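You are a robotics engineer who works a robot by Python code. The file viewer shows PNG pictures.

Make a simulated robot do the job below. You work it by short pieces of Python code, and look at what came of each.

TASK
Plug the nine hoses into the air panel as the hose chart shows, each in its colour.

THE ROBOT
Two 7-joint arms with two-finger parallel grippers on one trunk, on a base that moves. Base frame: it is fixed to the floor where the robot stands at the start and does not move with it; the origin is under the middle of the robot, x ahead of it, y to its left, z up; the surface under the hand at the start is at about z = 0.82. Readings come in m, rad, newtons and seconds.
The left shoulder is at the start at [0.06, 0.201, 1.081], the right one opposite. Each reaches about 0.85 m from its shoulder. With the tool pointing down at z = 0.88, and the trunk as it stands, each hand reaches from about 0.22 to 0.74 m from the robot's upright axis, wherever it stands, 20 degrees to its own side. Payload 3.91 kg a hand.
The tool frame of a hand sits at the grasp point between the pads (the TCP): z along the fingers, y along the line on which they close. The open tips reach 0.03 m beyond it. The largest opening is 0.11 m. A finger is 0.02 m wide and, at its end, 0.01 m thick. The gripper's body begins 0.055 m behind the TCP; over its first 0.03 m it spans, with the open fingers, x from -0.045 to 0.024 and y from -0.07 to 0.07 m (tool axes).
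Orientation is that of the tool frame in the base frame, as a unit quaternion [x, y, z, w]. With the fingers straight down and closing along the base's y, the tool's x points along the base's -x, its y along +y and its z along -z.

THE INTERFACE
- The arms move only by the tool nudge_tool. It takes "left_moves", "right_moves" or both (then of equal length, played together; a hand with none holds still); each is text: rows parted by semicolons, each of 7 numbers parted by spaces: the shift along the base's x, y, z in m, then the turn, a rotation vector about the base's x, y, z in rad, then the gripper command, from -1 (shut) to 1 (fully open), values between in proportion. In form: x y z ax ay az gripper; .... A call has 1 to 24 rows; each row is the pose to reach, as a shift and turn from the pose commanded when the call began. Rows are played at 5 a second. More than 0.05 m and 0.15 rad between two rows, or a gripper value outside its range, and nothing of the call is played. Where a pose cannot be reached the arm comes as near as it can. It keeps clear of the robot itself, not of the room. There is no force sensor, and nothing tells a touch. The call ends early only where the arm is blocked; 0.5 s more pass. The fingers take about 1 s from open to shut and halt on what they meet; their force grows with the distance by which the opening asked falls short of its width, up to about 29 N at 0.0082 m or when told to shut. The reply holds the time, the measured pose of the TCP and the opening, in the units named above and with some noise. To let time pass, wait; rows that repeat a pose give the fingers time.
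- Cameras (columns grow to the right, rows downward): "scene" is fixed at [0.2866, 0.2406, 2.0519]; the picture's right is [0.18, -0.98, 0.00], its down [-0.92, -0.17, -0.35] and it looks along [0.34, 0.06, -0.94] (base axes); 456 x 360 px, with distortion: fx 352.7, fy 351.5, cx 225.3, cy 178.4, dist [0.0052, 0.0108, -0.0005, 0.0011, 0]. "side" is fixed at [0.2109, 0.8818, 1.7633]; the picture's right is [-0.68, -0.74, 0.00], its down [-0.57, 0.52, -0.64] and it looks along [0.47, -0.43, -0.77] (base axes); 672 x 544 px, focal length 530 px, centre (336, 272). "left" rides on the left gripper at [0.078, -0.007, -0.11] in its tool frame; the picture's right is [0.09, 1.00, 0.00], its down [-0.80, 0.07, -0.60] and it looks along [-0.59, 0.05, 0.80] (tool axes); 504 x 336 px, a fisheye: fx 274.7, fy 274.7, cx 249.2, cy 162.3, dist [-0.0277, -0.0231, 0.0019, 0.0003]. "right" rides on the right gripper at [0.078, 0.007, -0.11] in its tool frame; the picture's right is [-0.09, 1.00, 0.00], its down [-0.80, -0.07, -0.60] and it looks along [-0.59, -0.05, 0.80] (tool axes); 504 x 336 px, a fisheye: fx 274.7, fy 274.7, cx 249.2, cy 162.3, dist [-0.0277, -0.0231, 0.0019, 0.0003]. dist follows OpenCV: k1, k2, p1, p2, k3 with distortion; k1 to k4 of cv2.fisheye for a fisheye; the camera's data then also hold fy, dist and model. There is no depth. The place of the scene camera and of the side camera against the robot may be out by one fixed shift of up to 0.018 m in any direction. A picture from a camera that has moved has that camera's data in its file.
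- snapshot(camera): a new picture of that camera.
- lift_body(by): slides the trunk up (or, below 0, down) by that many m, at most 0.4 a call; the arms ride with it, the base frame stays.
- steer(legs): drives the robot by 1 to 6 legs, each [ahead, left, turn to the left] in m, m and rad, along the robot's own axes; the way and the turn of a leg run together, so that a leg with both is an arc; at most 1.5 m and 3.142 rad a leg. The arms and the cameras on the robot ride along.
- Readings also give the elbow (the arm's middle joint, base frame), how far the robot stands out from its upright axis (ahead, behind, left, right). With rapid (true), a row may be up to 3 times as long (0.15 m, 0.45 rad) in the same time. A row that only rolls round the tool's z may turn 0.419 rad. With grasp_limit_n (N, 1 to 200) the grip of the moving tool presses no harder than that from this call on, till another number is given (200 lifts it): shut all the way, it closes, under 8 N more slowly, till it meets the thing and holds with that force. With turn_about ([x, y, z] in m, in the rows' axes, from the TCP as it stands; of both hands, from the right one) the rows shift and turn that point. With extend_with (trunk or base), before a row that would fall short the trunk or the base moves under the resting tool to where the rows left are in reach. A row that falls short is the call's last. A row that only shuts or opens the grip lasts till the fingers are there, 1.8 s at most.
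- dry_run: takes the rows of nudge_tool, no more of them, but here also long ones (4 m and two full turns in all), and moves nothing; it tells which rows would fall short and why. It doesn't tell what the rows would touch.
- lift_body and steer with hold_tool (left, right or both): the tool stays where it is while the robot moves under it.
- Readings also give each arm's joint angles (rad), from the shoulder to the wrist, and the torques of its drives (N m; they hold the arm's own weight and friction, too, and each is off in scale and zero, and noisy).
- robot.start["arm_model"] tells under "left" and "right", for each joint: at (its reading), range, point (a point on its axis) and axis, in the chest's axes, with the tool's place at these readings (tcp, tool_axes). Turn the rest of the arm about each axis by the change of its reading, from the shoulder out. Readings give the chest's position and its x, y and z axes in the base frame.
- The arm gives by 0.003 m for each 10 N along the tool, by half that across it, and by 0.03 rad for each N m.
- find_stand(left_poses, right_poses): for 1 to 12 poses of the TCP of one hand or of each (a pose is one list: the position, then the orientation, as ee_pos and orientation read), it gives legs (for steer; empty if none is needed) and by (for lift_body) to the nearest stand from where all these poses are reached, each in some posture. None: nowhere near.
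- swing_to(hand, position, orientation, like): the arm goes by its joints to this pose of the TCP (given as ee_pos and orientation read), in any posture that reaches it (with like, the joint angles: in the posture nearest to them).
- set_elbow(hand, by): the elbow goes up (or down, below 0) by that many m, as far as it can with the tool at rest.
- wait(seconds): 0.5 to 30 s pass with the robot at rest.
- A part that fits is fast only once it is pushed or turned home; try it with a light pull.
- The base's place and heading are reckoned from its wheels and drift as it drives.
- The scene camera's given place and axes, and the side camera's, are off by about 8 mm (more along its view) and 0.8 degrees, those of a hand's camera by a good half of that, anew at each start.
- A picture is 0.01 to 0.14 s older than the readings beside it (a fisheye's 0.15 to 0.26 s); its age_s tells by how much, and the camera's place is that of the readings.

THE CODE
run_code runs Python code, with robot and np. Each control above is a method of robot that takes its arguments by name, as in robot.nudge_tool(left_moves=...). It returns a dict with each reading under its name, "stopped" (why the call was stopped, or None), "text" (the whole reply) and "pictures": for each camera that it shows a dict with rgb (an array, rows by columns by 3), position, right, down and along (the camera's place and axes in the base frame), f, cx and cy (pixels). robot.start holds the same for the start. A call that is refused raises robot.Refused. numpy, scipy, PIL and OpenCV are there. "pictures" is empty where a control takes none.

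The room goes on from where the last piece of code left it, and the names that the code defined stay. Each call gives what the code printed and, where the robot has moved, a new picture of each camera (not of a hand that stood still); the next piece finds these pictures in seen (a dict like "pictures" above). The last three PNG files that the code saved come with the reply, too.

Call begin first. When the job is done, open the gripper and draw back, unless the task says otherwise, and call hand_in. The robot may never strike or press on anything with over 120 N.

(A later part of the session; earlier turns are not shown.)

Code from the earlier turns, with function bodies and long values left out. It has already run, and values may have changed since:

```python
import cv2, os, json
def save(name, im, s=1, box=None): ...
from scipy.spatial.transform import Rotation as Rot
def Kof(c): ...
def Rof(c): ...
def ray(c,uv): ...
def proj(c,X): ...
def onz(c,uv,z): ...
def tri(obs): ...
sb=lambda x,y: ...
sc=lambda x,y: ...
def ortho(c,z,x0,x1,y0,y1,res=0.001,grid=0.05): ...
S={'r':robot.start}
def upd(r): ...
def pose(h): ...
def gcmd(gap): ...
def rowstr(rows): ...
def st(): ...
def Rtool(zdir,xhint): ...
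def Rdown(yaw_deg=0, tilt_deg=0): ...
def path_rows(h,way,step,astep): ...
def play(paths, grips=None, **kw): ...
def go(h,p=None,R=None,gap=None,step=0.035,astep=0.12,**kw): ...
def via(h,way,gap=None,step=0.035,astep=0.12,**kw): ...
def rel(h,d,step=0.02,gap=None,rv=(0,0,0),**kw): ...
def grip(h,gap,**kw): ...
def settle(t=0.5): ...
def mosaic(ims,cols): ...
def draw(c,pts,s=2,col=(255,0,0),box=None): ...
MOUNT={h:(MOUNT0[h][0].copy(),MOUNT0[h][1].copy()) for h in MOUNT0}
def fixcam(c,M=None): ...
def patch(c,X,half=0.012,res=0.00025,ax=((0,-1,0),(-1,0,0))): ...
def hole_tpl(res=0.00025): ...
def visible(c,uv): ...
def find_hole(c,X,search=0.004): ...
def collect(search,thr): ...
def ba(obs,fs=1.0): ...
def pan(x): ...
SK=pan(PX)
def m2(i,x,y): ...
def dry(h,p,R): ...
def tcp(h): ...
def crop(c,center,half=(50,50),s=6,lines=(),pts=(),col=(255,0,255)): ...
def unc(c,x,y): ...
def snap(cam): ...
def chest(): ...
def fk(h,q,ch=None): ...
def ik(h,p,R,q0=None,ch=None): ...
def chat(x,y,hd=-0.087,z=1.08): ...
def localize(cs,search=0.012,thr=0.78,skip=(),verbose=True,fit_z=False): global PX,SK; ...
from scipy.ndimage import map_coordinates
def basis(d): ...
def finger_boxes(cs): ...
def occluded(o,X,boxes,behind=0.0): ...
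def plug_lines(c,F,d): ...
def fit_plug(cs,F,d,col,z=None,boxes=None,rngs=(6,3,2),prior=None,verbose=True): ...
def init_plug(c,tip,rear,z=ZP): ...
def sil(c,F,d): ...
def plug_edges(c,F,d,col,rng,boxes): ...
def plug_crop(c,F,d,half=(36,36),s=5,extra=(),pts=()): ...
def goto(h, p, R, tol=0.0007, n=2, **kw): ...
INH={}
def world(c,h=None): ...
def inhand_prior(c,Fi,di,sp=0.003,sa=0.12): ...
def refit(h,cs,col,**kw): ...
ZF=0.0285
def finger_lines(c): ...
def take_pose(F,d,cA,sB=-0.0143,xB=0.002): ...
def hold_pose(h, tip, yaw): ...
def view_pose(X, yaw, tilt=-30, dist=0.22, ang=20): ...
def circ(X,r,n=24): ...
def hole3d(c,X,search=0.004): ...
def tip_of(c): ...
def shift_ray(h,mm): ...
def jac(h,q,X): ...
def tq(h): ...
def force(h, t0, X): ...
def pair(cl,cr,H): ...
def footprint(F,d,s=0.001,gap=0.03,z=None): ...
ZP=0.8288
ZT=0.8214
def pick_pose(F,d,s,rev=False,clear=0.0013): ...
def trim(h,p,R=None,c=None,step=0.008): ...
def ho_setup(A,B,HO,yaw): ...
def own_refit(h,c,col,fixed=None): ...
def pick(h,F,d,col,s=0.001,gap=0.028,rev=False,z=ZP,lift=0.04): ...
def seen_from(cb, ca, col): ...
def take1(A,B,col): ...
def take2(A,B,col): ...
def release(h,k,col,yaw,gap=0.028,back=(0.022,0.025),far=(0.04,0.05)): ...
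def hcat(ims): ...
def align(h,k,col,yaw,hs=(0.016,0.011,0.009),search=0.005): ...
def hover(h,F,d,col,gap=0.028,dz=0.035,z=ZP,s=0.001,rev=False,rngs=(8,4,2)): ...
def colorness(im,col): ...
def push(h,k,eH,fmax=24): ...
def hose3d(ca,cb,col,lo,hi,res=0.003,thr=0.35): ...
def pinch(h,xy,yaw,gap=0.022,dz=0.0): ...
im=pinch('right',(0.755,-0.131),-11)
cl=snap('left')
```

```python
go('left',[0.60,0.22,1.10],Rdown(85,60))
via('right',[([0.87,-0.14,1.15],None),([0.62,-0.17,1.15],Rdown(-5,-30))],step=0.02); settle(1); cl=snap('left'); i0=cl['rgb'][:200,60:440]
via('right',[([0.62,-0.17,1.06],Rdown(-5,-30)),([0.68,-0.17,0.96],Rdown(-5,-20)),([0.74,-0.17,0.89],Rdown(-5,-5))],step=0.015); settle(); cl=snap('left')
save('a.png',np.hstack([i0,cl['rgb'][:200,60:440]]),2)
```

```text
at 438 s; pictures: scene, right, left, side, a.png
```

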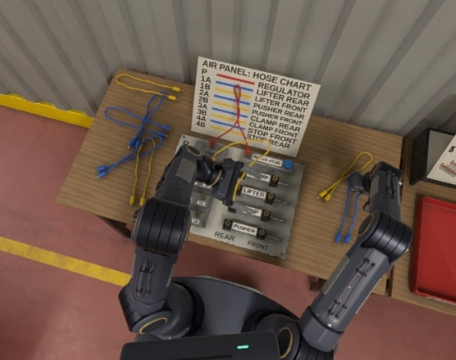

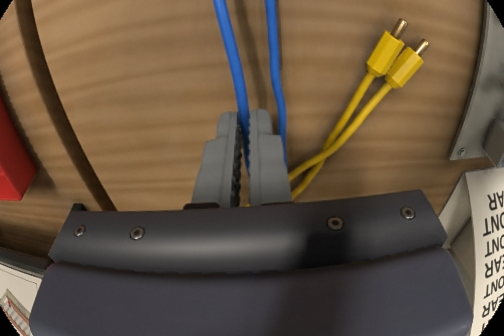

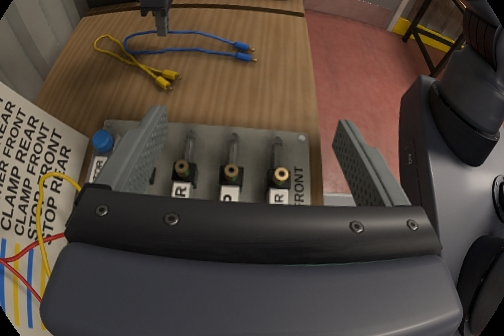

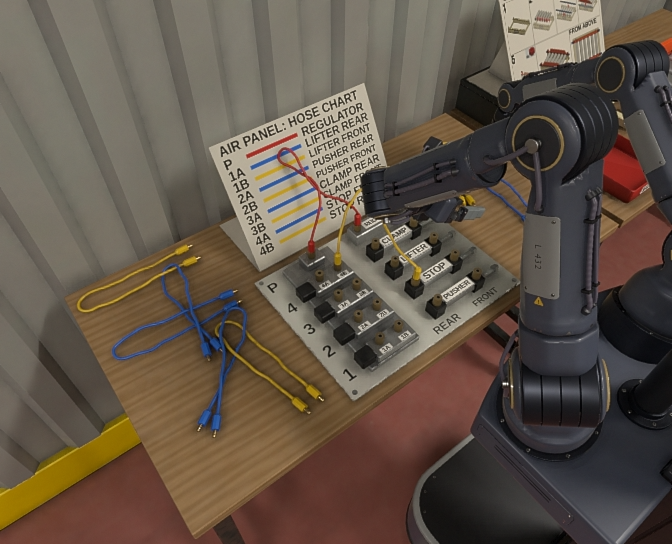

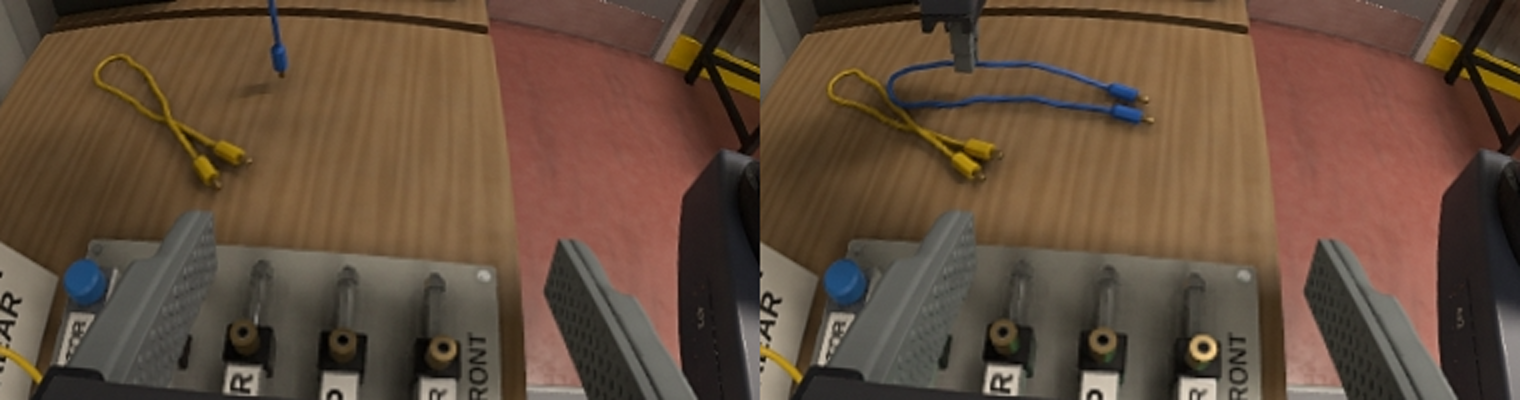

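```python
def find_plugs(c,col,z=ZP,minpx=60):
    # blobs thicker than the hose, on the table plane
    ctr=onz(c,(250,90),z); im,W=patch(c,ctr,half=0.13,res=0.0005)
    m=(colorness(im,col)>0.5).astype(np.uint8); dt=cv2.distanceTransform(m,cv2.DIST_L2,5)*0.0005
    n,lab=cv2.connectedComponents((dt>0.0052).astype(np.uint8)); out=[]
    for i in range(1,n):
        X=W[lab==i]
        if len(X)<minpx: continue
        mu=X.mean(0); d=np.linalg.svd(X-mu,full_matrices=False)[2][0]
        def hose(sg):
            a,b=basis(d); best=0
            for ang in np.linspace(-1.0,1.0,11):
                e=sg*d*np.cos(ang)+a*np.sin(ang); u=proj(c,mu+sg*d*0.016+np.linspace(0.006,0.016,6)[:,None]*e)
                best=max(best,map_coordinates(colorness(c['rgb'],col),[u[:,1],u[:,0]],order=1).mean())
            return best
        h1,h2=hose(1),hose(-1)
        if h1>h2: d=-d
        out.append((mu+d*0.0138,d)); print('blob',out[-1][0],d.round(2),len(X),'hose %.2f/%.2f'%(max(h1,h2),min(h1,h2)))
    return out
go('right',[0.745,-0.17,0.862],Rdown(-5,0),step=0.012); grip('right',0.02); rel('right',[0,0,0.05])
go('right',[0.59,-0.14,0.93],Rdown(-5,0),gap=0.09); settle(); cr=snap('right')
PLs=find_plugs(cr,'b')
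F,d=max(PLs,key=lambda x:x[0][1]); F,d,im=hover('right',F,d,'b'); save('a.png',im)
```

```text
blob [ 0.5698 -0.1176  0.8288] [-0.95  0.31  0.  ] 417 hose 1.00/0.00
blob [ 0.5699 -0.1514  0.8288] [-0.72  0.7   0.  ] 452 hose 1.00/0.00
plug F [ 0.5699 -0.1179  0.8288] d [-0.947  0.322  0.   ] edges [34] rms 0.12 bias 0.20
at 445 s; pictures: scene, right, side, a.png
```

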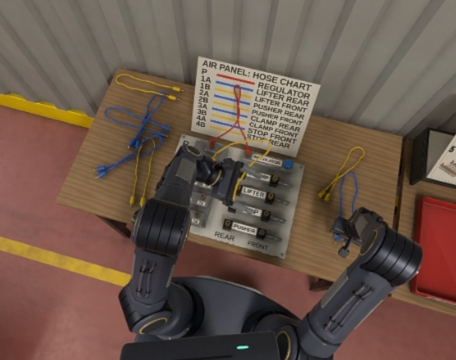

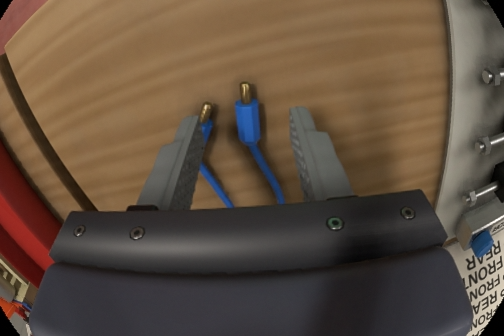

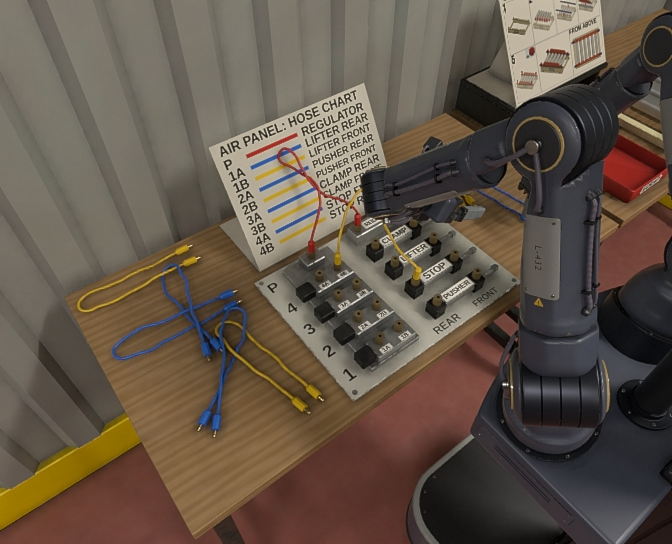

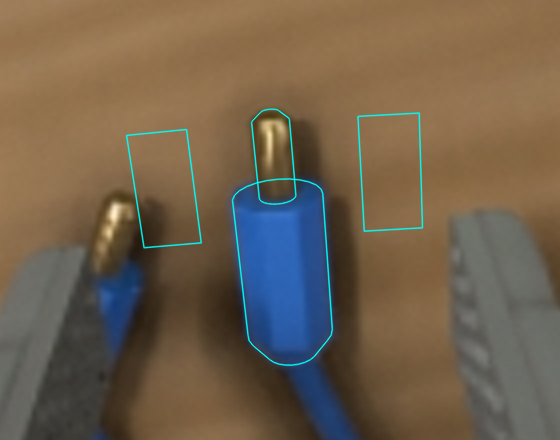

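```python
grip('right',0.024); im=pick('right',F,d,'b',gap=0.024)
go('right',[0.60,-0.07,0.98],Rdown(20),step=0.025)
im2=ho_setup('right','left',np.array([0.60,-0.04,1.03]),85)
im3=take1('right','left','b')
save('a.png',hcat([im[:,720:],im2[:,360:],im3])); st()
```

```text
plug F [ 0.5673 -0.1158  0.8288] d [-0.951  0.308  0.   ] edges [34] rms 0.21 bias 0.21
err mm [ 0.2 -0.7  1.8] force [ 0.3  0.2 -1.6]
own refit mm [-0.45 -0.53 -0.  ]
gap 0.0136 in hand [-0.0015 -0.0005  0.0236]
seen shift mm [-0.   2.3  1.7]
seen shift mm [ 0.   3.  -1.4]
B sees [ 8.8611  0.9806 39.8453] [0.3118 0.0038 0.9501] nominal [ 6.2774  0.0005 41.6697]
left [0.6012 0.0013 1.0338] z [-0.074 -0.947 -0.311] x [-0.023 -0.31   0.95 ] gap 0.0318 q [-0.83  1.08 -0.55  1.67  1.87  1.16  0.7 ]
right [ 0.5981 -0.0414  1.0528] z [-0.001 -0.001 -1.   ] x [-0.083 -0.997  0.001] gap 0.0136 q [-0.12  0.39 -0.1   1.76 -0.37  1.03 -1.36]
t 460.3 base [0.1707, 0.2403, -0.088] chest [0.1717, 0.2365, 1.12]
at 460 s; pictures: scene, right, left, side, a.png
```

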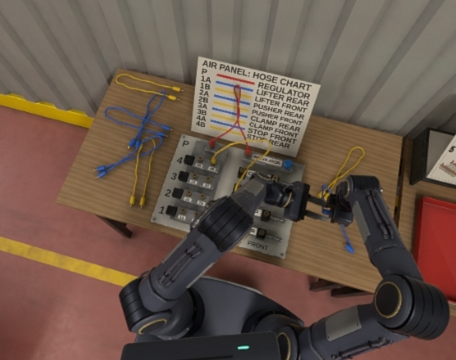

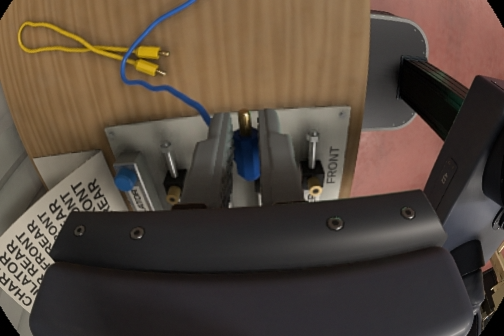

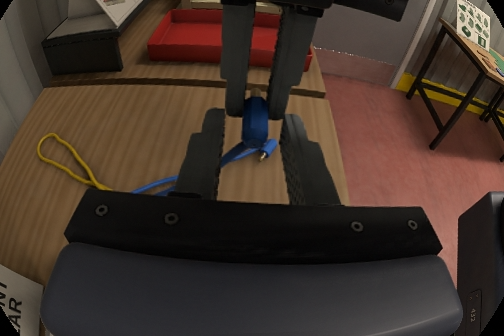

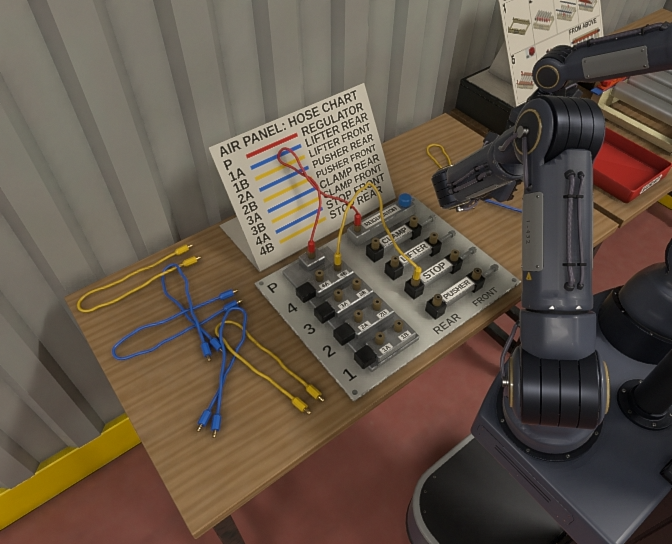

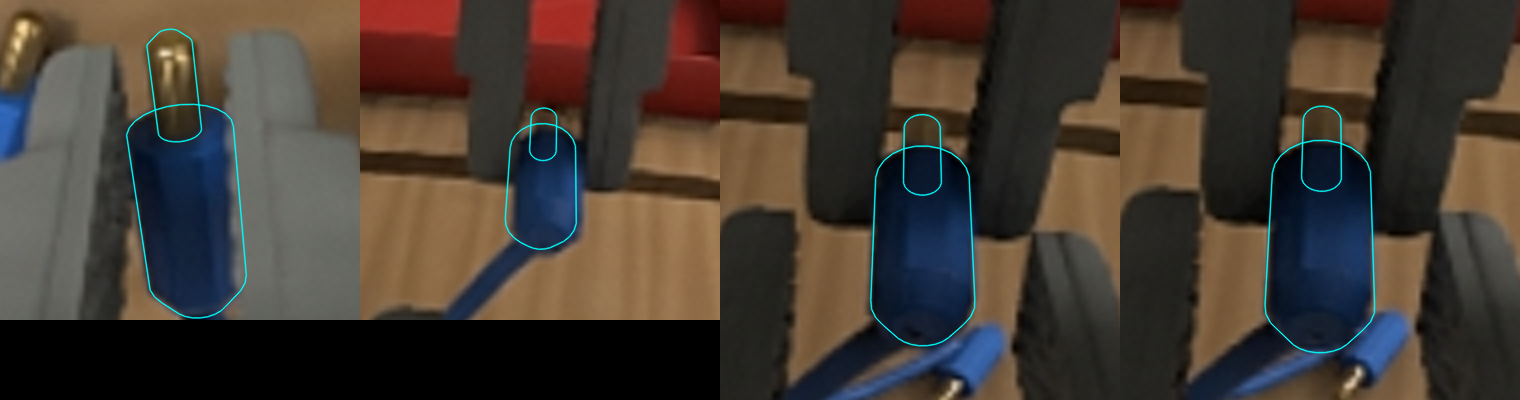

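```python
im=take2('right','left','b'); shift_ray('left',-0.3)
via('left',[hold_pose('left',[0.60,0.14,1.02],10)],step=0.025,astep=0.1)
go('right',[0.56,-0.12,0.97],Rdown(20,0),gap=0.09); settle(); cr=snap('right')
PLs=find_plugs(cr,'b'); save('a.png',hcat([im,cr['rgb'][:200,100:400].repeat(2,0).repeat(2,1)]))
```

```text
gap 0.0137
own refit mm [-1.91  0.44 -0.91]
(array([0.0064, 0.0004, 0.0401]), array([0.3118, 0.    , 0.9502]))
blob [ 0.5472 -0.1119  0.8288] [-0.35 -0.94  0.  ] 414 hose 1.00/0.00
at 473 s; pictures: scene, right, left, side, a.png
```

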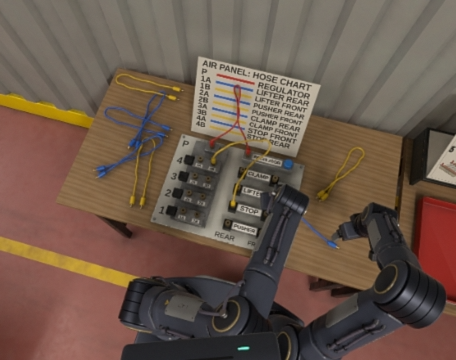

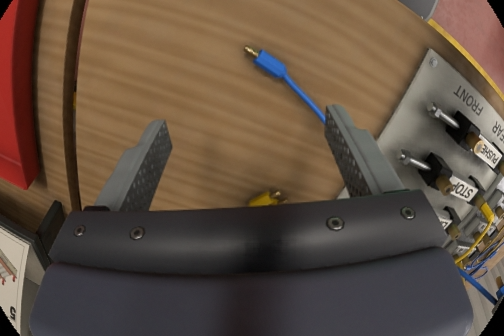

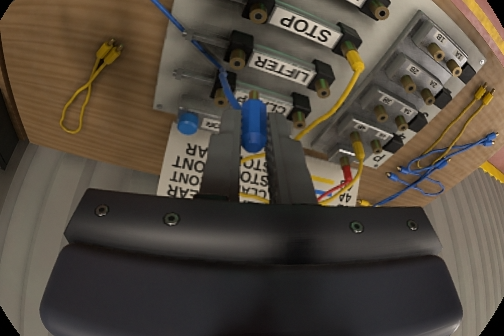

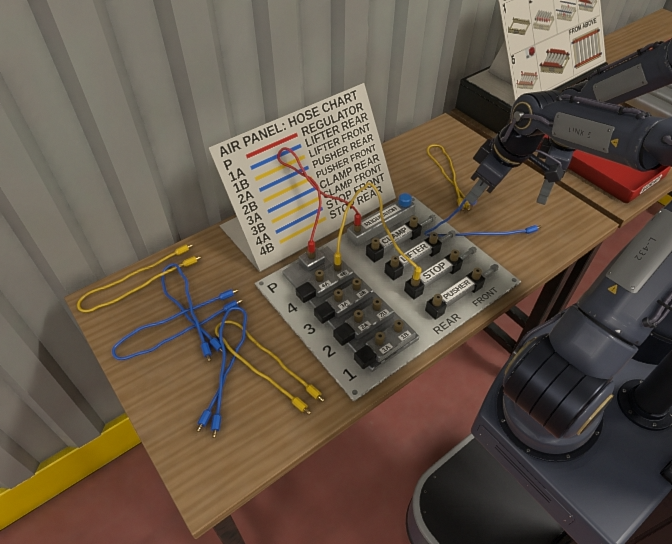

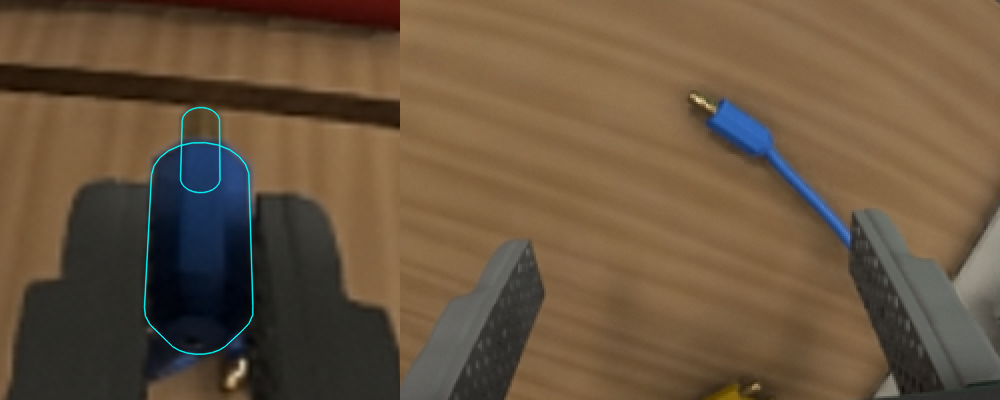

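```python
st(); print(S['r']['left_elbow'],S['r']['right_elbow'],S['r']['trunk travel left (down, up)'])
p,R=pose('left')
for q0 in([-0.5,0.8,0.1,1.6,-0.4,0.9,0.9],[-0.2,0.8,0.4,1.6,-0.6,0.9,0.9]):
    q,e1,e2=ik('left',p,R,q0); print(q.round(2),e1,e2,fk('left',q)[2][3])
```

```text
left [0.5933 0.1367 1.0743] z [ 0.306  0.055 -0.95 ] x [-0.935 -0.169 -0.311] gap 0.0137 q [-1.52  1.09 -1.21  1.65  0.56  0.97  0.51]
right [ 0.5614 -0.1201  0.9705] z [ 0.001 -0.006 -1.   ] x [-0.94  -0.341  0.001] gap 0.0897 q [-0.08  0.46 -0.4   1.88 -0.24  0.74 -0.55]
t 472.8 base [0.1707, 0.2403, -0.088] chest [0.1723, 0.2374, 1.1193]
[0.2451, 0.2047, 1.3676] [0.3527, -0.0749, 1.4096] [-0.564, 0.026]
[-0.84  0.69 -0.06  1.65 -0.59  0.98  1.39] 1.981626092011499e-06 2.6676096921589047e-05 [0.3875 0.3586 1.4191]
[-0.61  0.71  0.26  1.65 -0.8   1.08  1.53] 2.3927747611049864e-06 3.105343445182329e-05 [0.425  0.3859 1.4046]
at 473 s; pictures: none, as the robot has not moved
```

```python
r=upd(robot.set_elbow(hand='left',by=0.08)); print(r['text'][:300]); st(); print(S['r']['left_elbow'])
```

```text
time: 474.2
left_ee_pos: [0.5931, 0.1369, 1.0742]
left_orientation: [-0.088, 0.984, 0.014, 0.157]
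left_finger_gap: 0.0137
left_joint angles: [-1.223, 0.775, -0.625, 1.653, -0.133, 0.874, 1.038]
left_joint torques: [-3.21, -11.1, -1.58, -5.67, -0.13, -0.03, -0.04]
left_elbow: [0.3161, 0.298, 1.4234]

left [0.5931 0.1369 1.0742] z [ 0.306  0.055 -0.95 ] x [-0.935 -0.169 -0.311] gap 0.0137 q [-1.22  0.78 -0.62  1.65 -0.13  0.87  1.04]
right [ 0.5612 -0.1202  0.9706] z [ 0.001 -0.004 -1.   ] x [-0.94  -0.341  0.001] gap 0.0897 q [-0.07  0.46 -0.4   1.88 -0.24  0.74 -0.55]
t 474.2 base [0.1707, 0.2403, -0.088] chest [0.1723, 0.2367, 1.119]
[0.3161, 0.298, 1.4234]
at 474 s; pictures: scene, side
```

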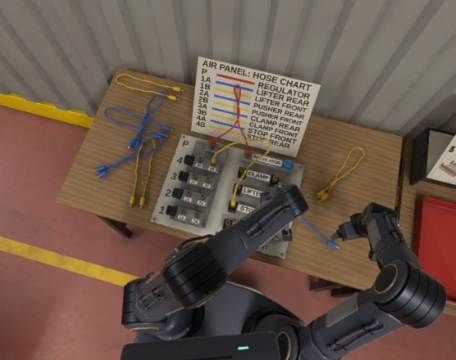

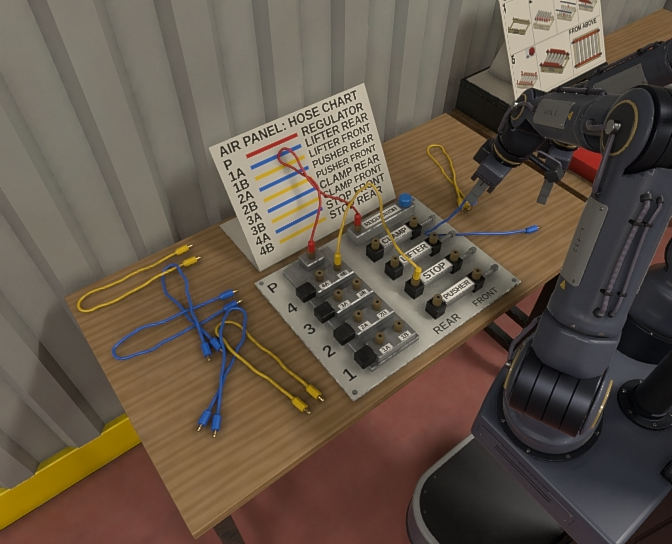

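```python
def hover(h,F,d,col,gap=0.028,dz=0.035,z=ZP,s=0.001,rev=False,rngs=(8,4,2)):
    p,R=pick_pose(F,d,s,rev); go(h,p+[0,0,dz],R,gap=gap); grip(h,gap); c=snap(h)
    F,d=fit_plug([c],F,d,col,z=z,rngs=rngs)
    return F,d,plug_crop(c,F,d,(70,55),3,footprint(F,d,s,gap))
F,d,i0=hover('right',*PLs[0],'b'); im=pick('right',F,d,'b')
go('right',[0.58,-0.06,1.05],Rdown(80),step=0.025); settle()
save('a.png',hcat([i0,im[:,360:]]))
```

```text
plug F [ 0.5468 -0.1146  0.8288] d [-0.352 -0.936 -0.   ] edges [34] rms 0.18 bias 0.06
plug F [ 0.5468 -0.1137  0.8288] d [-0.354 -0.935 -0.   ] edges [33] rms 0.14 bias 0.08
err mm [ 0.7 -0.3 -1. ] force [-0.1  0.7  0.3]
own refit mm [-0.05 -0.64  0.  ]
gap 0.0136 in hand [-0.001  -0.0006  0.0217]
at 483 s; pictures: scene, right, side, a.png
```

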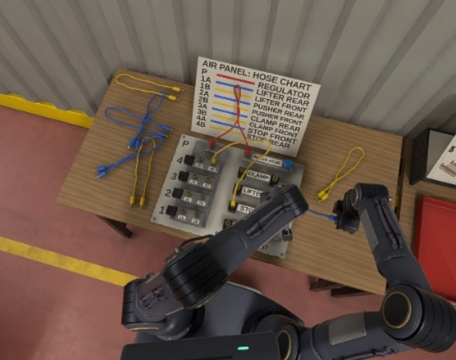

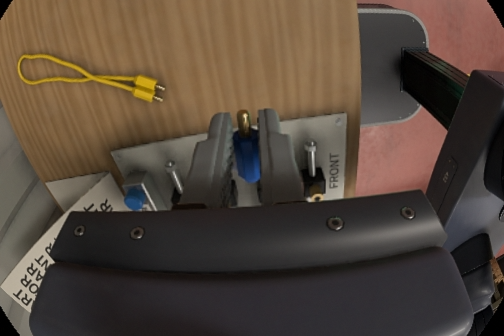

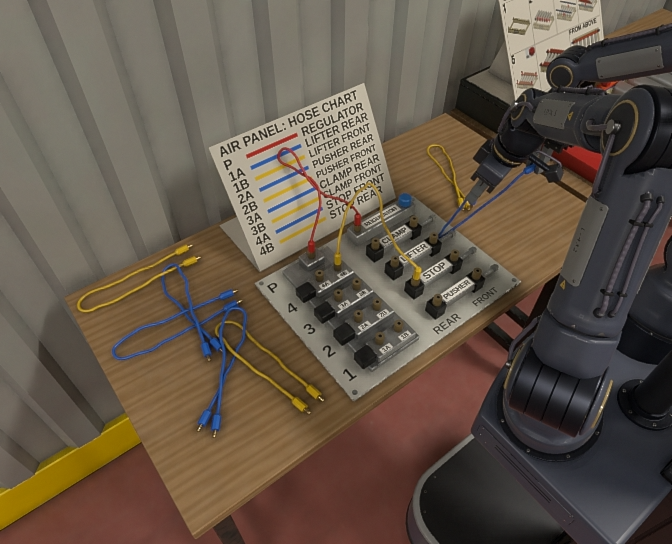

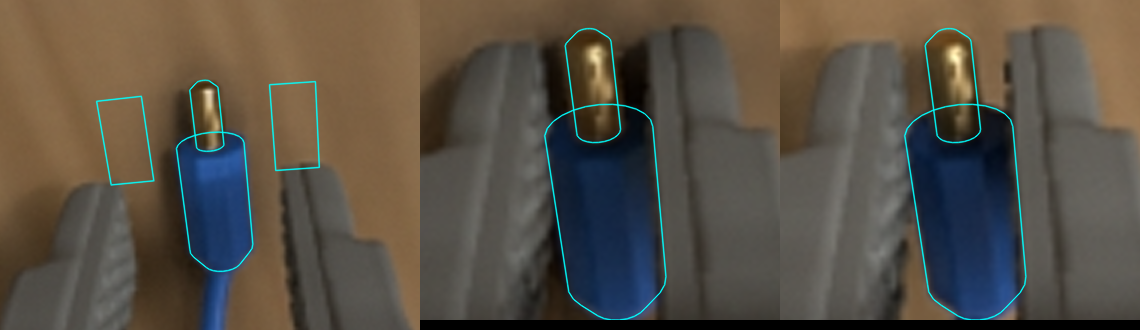

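```python
def both(ways,step=0.025,astep=0.1):
    # ways: list of {hand:(p,R)} stages; both hands arrive together
    for w in ways:
        n=max(len(path_rows(h,[v],step,astep)) for h,v in w.items()); paths={}
        for h,(p1,R1) in w.items():
            p,R=pose(h); p1=p if p1 is None else np.array(p1,float); R1=R if R1 is None else R1; rv=(R1*R.inv()).as_rotvec()
            paths[h]=[(p+(p1-p)*i/n,Rot.from_rotvec(rv*i/n)*R) for i in range(1,n+1)]
        if not play(paths): print('stage not reached')
k='3A'
both([{'left':hold_pose('left',[0.60,0.24,1.10],0),'right':([0.58,-0.06,1.16],Rdown(85))},
      {'left':hold_pose('left',[0.66,0.41,1.06],-5),'right':([0.62,0.0,1.16],Rdown(85))},
      {'left':hold_pose('left',SK[k]+[-0.005,0,0.045],-5),'right':([0.66,0.04,1.13],Rdown(85))}])
settle(); st()
```

```text
left [0.6894 0.4175 0.9833] z [ 0.309 -0.023 -0.951] x [-0.947  0.081 -0.31 ] gap 0.0137 q [-0.44  0.58 -0.57  1.9  -0.08  0.41  0.01]
right [0.6609 0.0409 1.1274] z [ 0.001 -0.001 -1.   ] x [-0.088 -0.996  0.001] gap 0.0136 q [-0.22  0.52  0.06  1.42 -0.38  1.33 -1.18]
t 490.0 base [0.1707, 0.2403, -0.088] chest [0.1716, 0.2372, 1.1195]
at 490 s; pictures: scene, right, left, side
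```

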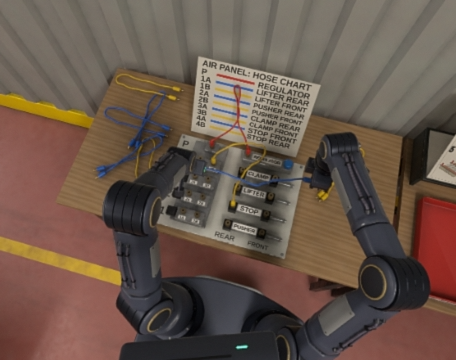

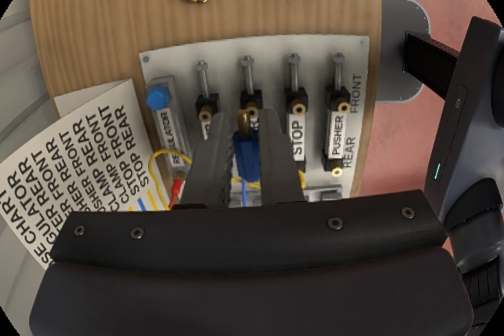

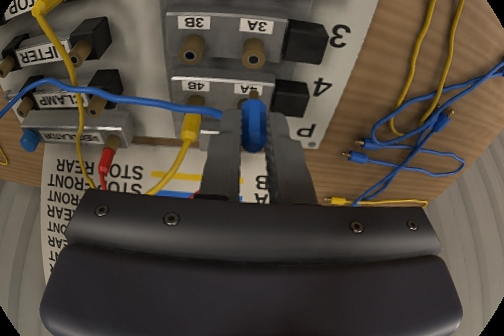

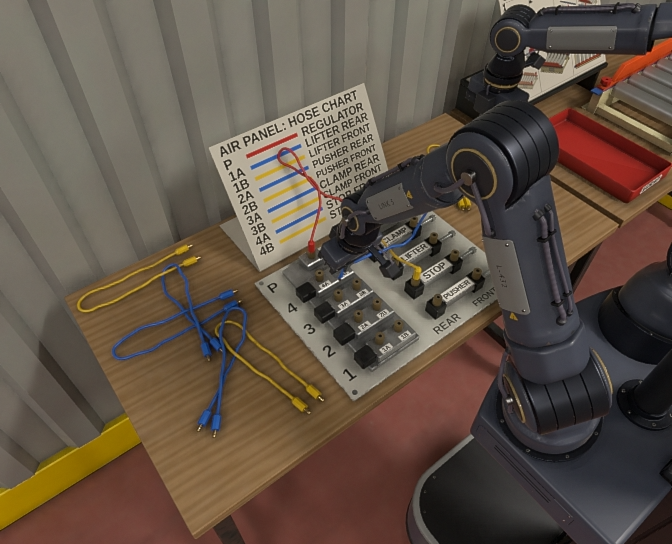

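```python
print(INH['left']); eH,i0=align('left',k,'b',-5); print(INH['left']); save('a.png',i0,1.5)
```

```text
(array([0.0065, 0.0004, 0.0399]), array([0.3118, 0.    , 0.9502]))
own refit mm [-0.   -0.38  0.03]
hole off [0.  0.1 0. ] score 0.84 rel [ -0.7   0.6 -14.9] lean [-0.002  0.001 -1.   ]
hole off [ 0.7 -0.7  0. ] score 0.80 rel [  0.4   0.8 -16.5] lean [-0.002  0.002 -1.   ]
hole off [ 0.6 -1.   0. ] score 0.81 rel [  0.5   0.4 -14.8] lean [-0.001 -0.    -1.   ]
(array([0.0065, 0.    , 0.0399]), array([0.3118, 0.    , 0.9502]))
at 494 s; pictures: scene, left, side, a.png
```

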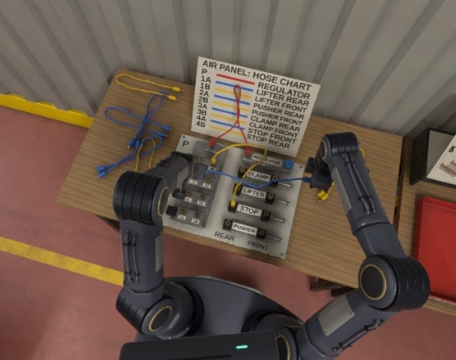

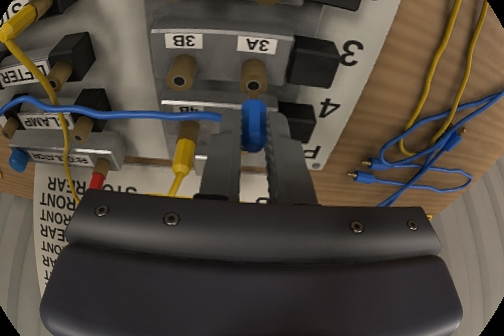

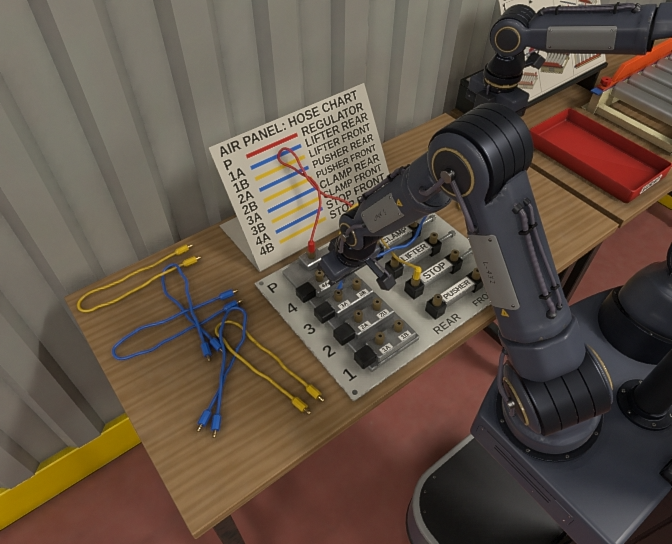

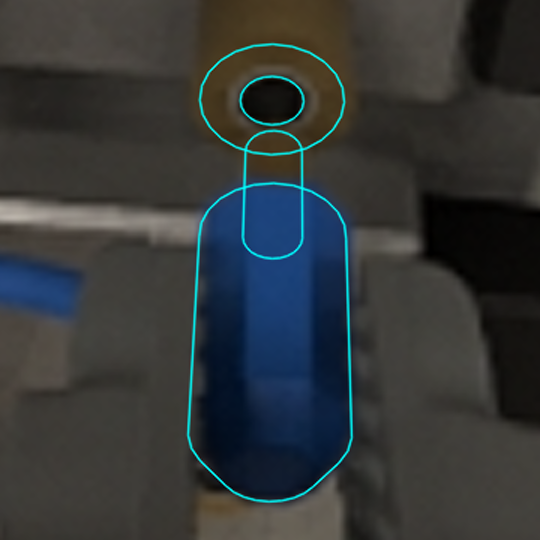

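```python
ok,i1=push('left',k,eH)
if ok:
    i2=release('left',k,'b',-5); go('left',[0.60,0.42,1.10],Rdown(10,10))
    p,R=pose('left'); q,_,_=ik('left',p,R,[-0.1,0.6,0.3,1.6,-0.5,1.2,0.5]); print(q.round(2)); upd(robot.swing_to(hand='left',position=list(p),orientation=list(R.as_quat()),like=list(q))); st()
    save('a.png',hcat([i1,i2]))
else: save('a.png',i1)
```

```text
-4:-4.0/-4N -8:-6.8/-3N -14:-10.3/-12N -17:-14.0/-11N -20:-14.2/-18N -23:-14.2/-24N lateral [ 7.5 -1.8]
eased [ 2.  -0.5 -3.1] seat depth -14.2 OK
[ 0.07  0.32  0.2   1.71 -0.35  1.34  0.55]
left [0.5979 0.4197 1.0998] z [-0.178 -0.027 -0.984] x [-0.969 -0.17   0.18 ] gap 0.0287 q [ 0.03  0.32  0.16  1.72 -0.34  1.34  0.54]
right [0.6603 0.04   1.1291] z [ 0.001 -0.001 -1.   ] x [-0.088 -0.996  0.001] gap 0.0136 q [-0.22  0.52  0.06  1.41 -0.38  1.33 -1.18]
t 505.7 base [0.1707, 0.2403, -0.088] chest [0.1727, 0.2368, 1.1194]
at 506 s; pictures: scene, left, side, a.png
```

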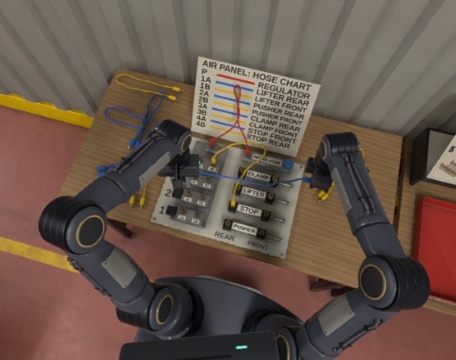

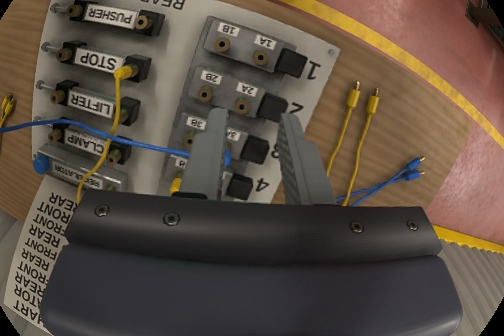

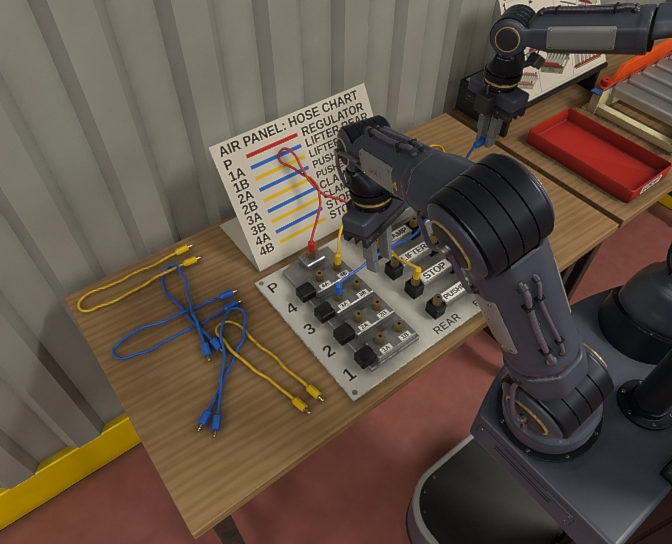

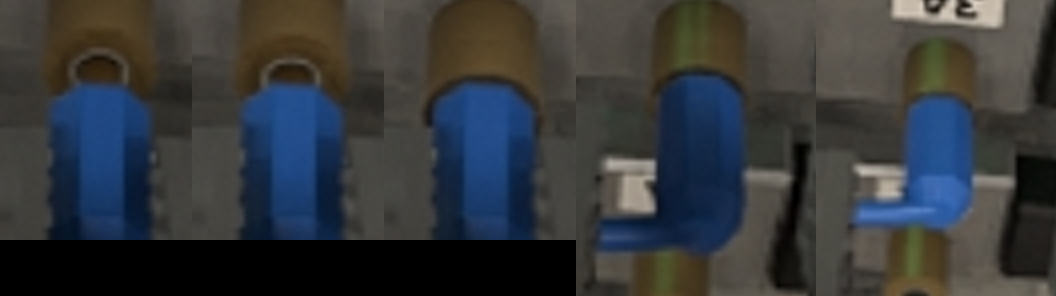

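```python
im2=ho_setup('right','left',np.array([0.65,0.03,1.07]),85)
im3=take1('right','left','b')
save('a.png',hcat([im2,im3])); st()
```

```text
seen shift mm [ 0.   0.3 -0.3]
seen shift mm [ 0.   1.  -6.1]
B sees [11.5904  1.2506 40.1946] [0.3076 0.0002 0.9515] nominal [ 6.404   0.0011 42.054 ]
left [0.6562 0.0731 1.0778] z [-0.08  -0.948 -0.307] x [-0.033 -0.305  0.952] gap 0.0321 q [0.01 0.91 0.43 1.6  0.98 0.68 1.01]
right [0.6505 0.0293 1.0933] z [ 0.001 -0.001 -1.   ] x [-0.088 -0.996  0.001] gap 0.0136 q [-0.18  0.51  0.05  1.52 -0.39  1.21 -1.19]
t 512.8 base [0.1707, 0.2403, -0.088] chest [0.173, 0.2361, 1.1192]
at 513 s; pictures: scene, right, left, side, a.png
```

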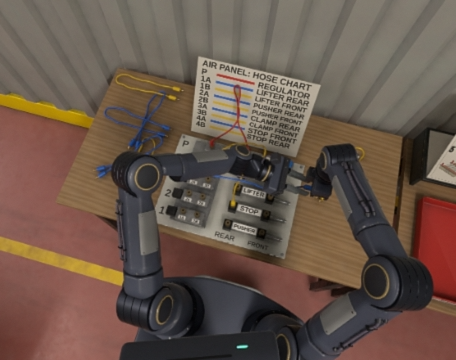

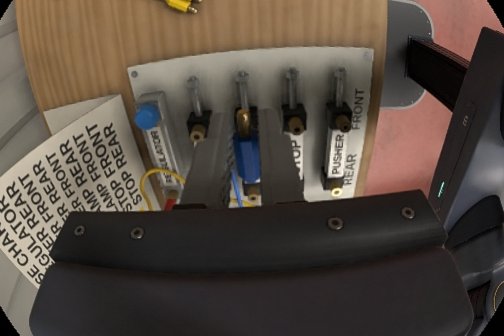

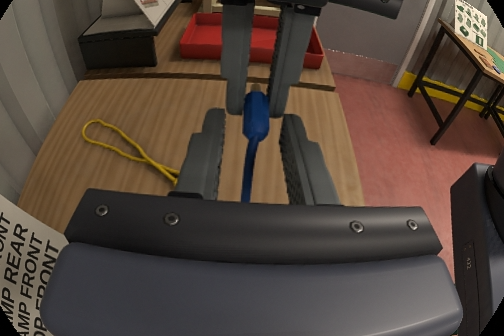

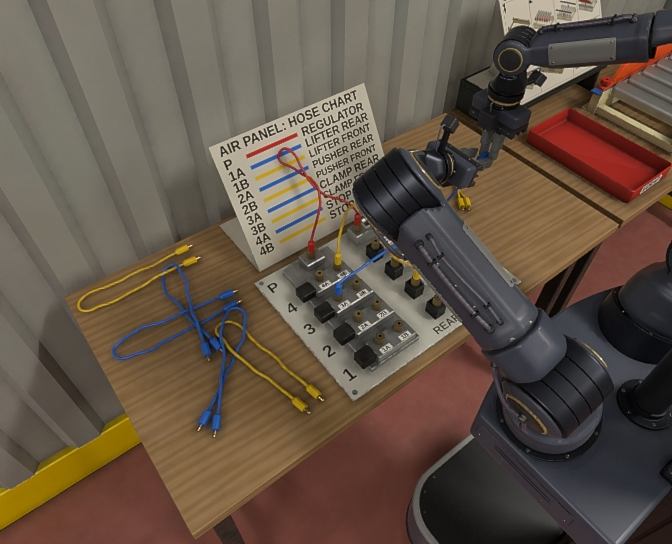

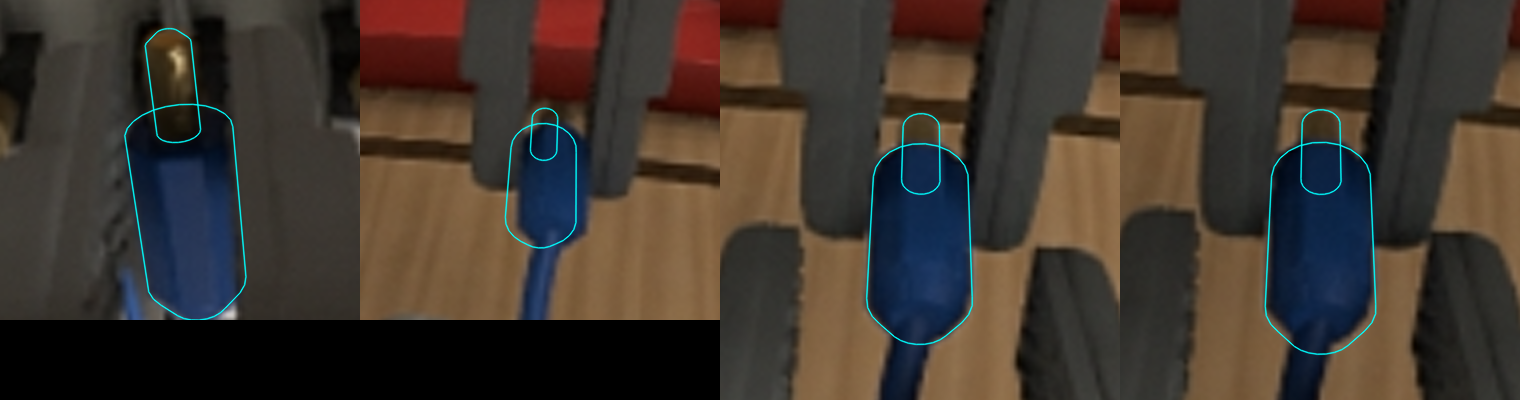

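```python
def take_fine(A,B,col,n=2):
    ims=[]
    ca=snap(A); sB=min(-0.0135,-0.0143-(INH[A][0][0]+0.001))
    for i in range(n+1):
        settle(); cb=snap(B); ca=snap(A); F,d=seen_from(cb,ca,col); pB,RB,d,up=take_pose(F,d,ca,sB)
        e=pB-cb['Tp']; print('B off mm',(e@cb['TR']*1000).round(1))
        if i==n or (i>0 and np.linalg.norm(e)<0.0015): break
        rv=(RB*Rot.from_matrix(cb['TR']).inv()).as_rotvec()
        rel(B,e*(1 if i==0 else 0.6),rv=rv if i==0 else (0,0,0))
    Fi=(F-cb['Tp'])@cb['TR']; di=d@cb['TR']; nom=RB.inv().apply(-d*sB)+[0.002,0,ZF]
    r=nom-MOUNT[B][0]; r/=np.linalg.norm(r); Fi=Fi-0.5*r*((Fi-nom)@r)
    Fi[1]=0; di[1]=0; INH[B]=(Fi,di/np.linalg.norm(di)); print('in B',Fi*1000)
    return plug_crop(cb,F,d,(50,50),4)
def take1(A,B,col):
    ca=snap(A); F,d=world(ca); sB=min(-0.0135,-0.0143-(INH[A][0][0]+0.001)); pB,RB,d,up=take_pose(F,d,ca,sB)
    go(B,pB-d*0.03+up*0.012,RB,step=0.025,gap=0.032); settle(); trim(B,pB-d*0.005,RB,step=0.012)
    return take_fine(A,B,col)
_trim=trim
def trim(h,p,R=None,c=None,step=0.008):
    if c is None: settle(); c=snap(h)
    rv=(0,0,0) if R is None else (R*Rot.from_matrix(c['TR']).inv()).as_rotvec()
    rel(h,np.array(p)-c['Tp'],step=step,rv=rv); settle(); return snap(h)
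save('a.png',take_fine('right','left','b'))
```

```text
seen shift mm [-0.   1.   0.3]
B off mm [-0.8  1.3  0.2]
seen shift mm [ 0.   0.8 -0.5]
B off mm [-0.7 -0.4 -0.7]
in B [ 5.7523  0.     41.5048]
at 514 s; pictures: scene, side, a.png
```

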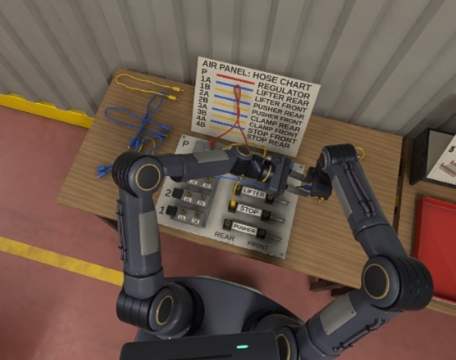

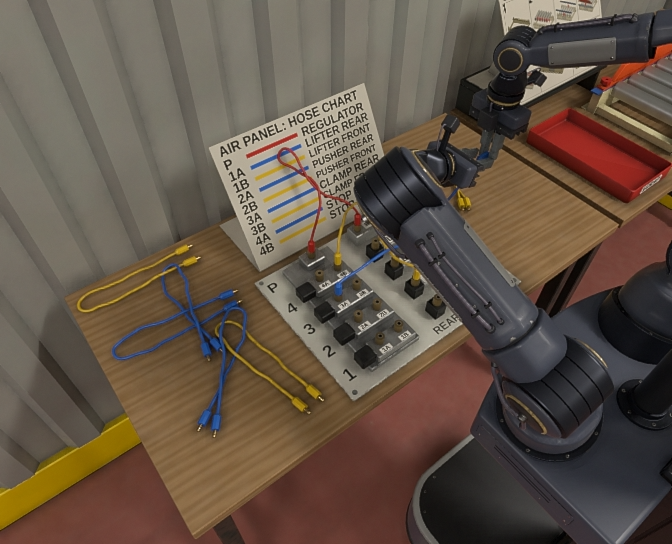

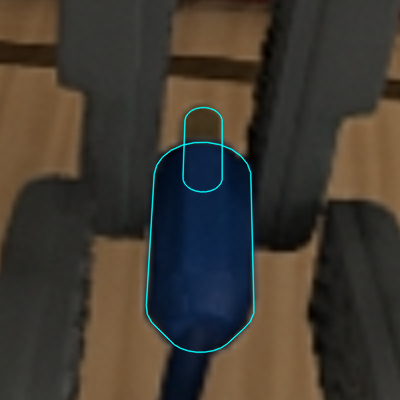

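```python
im=take2('right','left','b'); shift_ray('left',-0.6)
go('right',[0.62,-0.16,1.10],Rdown(60))
via('left',[hold_pose('left',[0.68,0.18,1.14],10),hold_pose('left',[0.76,0.33,1.22],-5)],step=0.025,astep=0.1); settle()
cs=snap('side'); i0=crop(cs,(370,200),(110,130),2)
via('left',[hold_pose('left',[0.78,0.32,1.12],-5),hold_pose('left',[0.745,0.31,0.98],-5)],step=0.02); settle(); st()
cs=snap('side'); save('a.png',hcat([i0,crop(cs,(370,200),(110,130),2)]))
```

```text
gap 0.0136
own refit mm [0.05 0.14 0.02]
(array([0.0058, 0.0001, 0.0415]), array([0.3118, 0.    , 0.9501]))
left [0.7396 0.3088 1.0356] z [ 0.311 -0.028 -0.95 ] x [-0.946  0.085 -0.312] gap 0.0136 q [-0.36  0.65 -0.16  1.59 -0.48  0.72  0.52]
right [ 0.6207 -0.1594  1.1006] z [-0.003  0.001 -1.   ] x [-0.5   -0.866  0.001] gap 0.0696 q [ 0.12  0.4  -0.1   1.45 -0.32  1.24 -1.25]
t 532.3 base [0.1707, 0.2403, -0.088] chest [0.1736, 0.237, 1.1202]
at 532 s; pictures: scene, right, left, side, a.png
```

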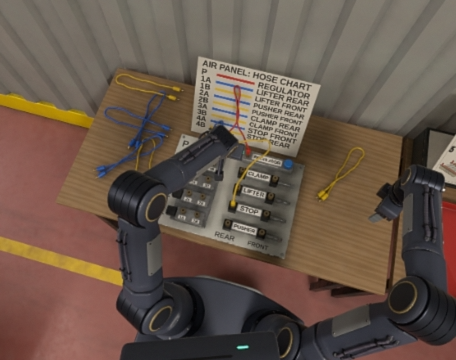

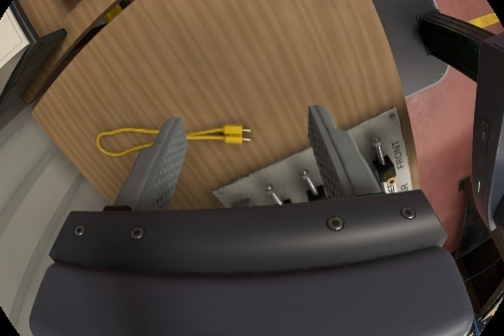

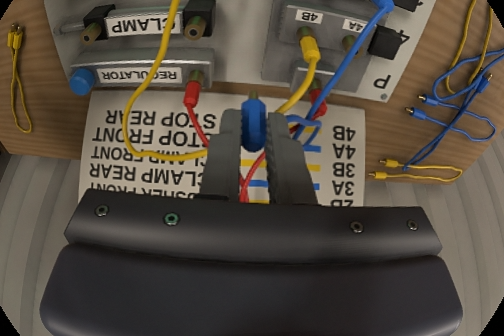

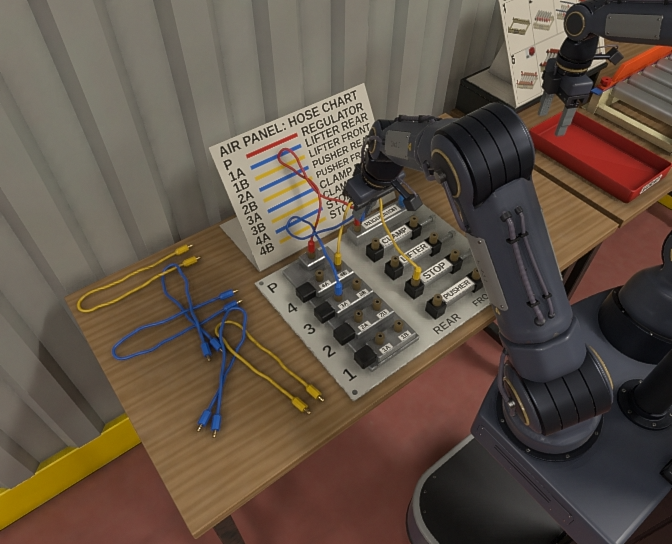

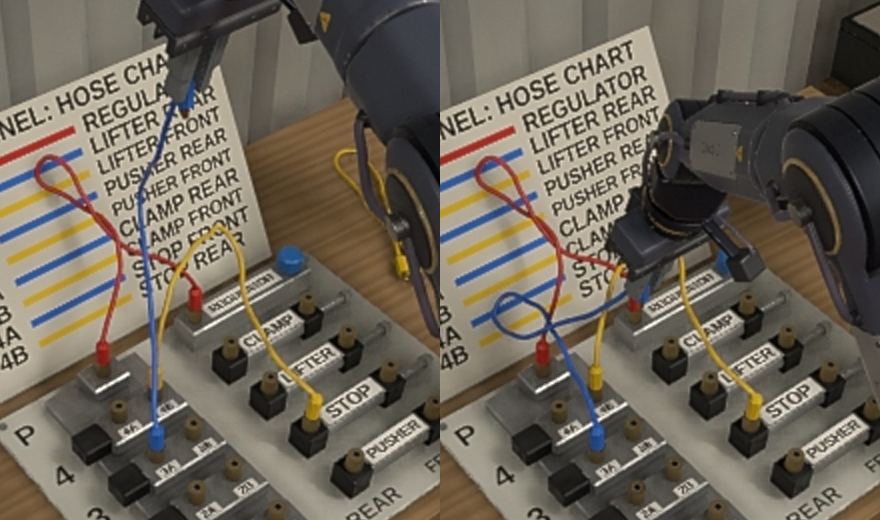

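```python
k='CR'
via('left',[hold_pose('left',SK[k]+[0,0.04,0.022],-5),hold_pose('left',SK[k]+[0,0.0,0.02],-5)],step=0.012)
eH,i0=align('left',k,'b',-5); save('a.png',i0,1.5)
```

```text
own refit mm [0.11 0.03 0.05]
hole off [0.1 0.2 0. ] score 0.83 rel [ -0.5  -1.3 -17.1] lean [ 0.001  0.002 -1.   ]
hole off [-0.6 -0.1  0. ] score 0.83 rel [ -1.8  -1.4 -15.7] lean [ 0.003  0.003 -1.   ]
hole off [0.  0.4 0. ] score 0.84 rel [  0.3  -1.6 -16.7] lean [ 0.002  0.004 -1.   ]
at 538 s; pictures: scene, left, side, a.png
```

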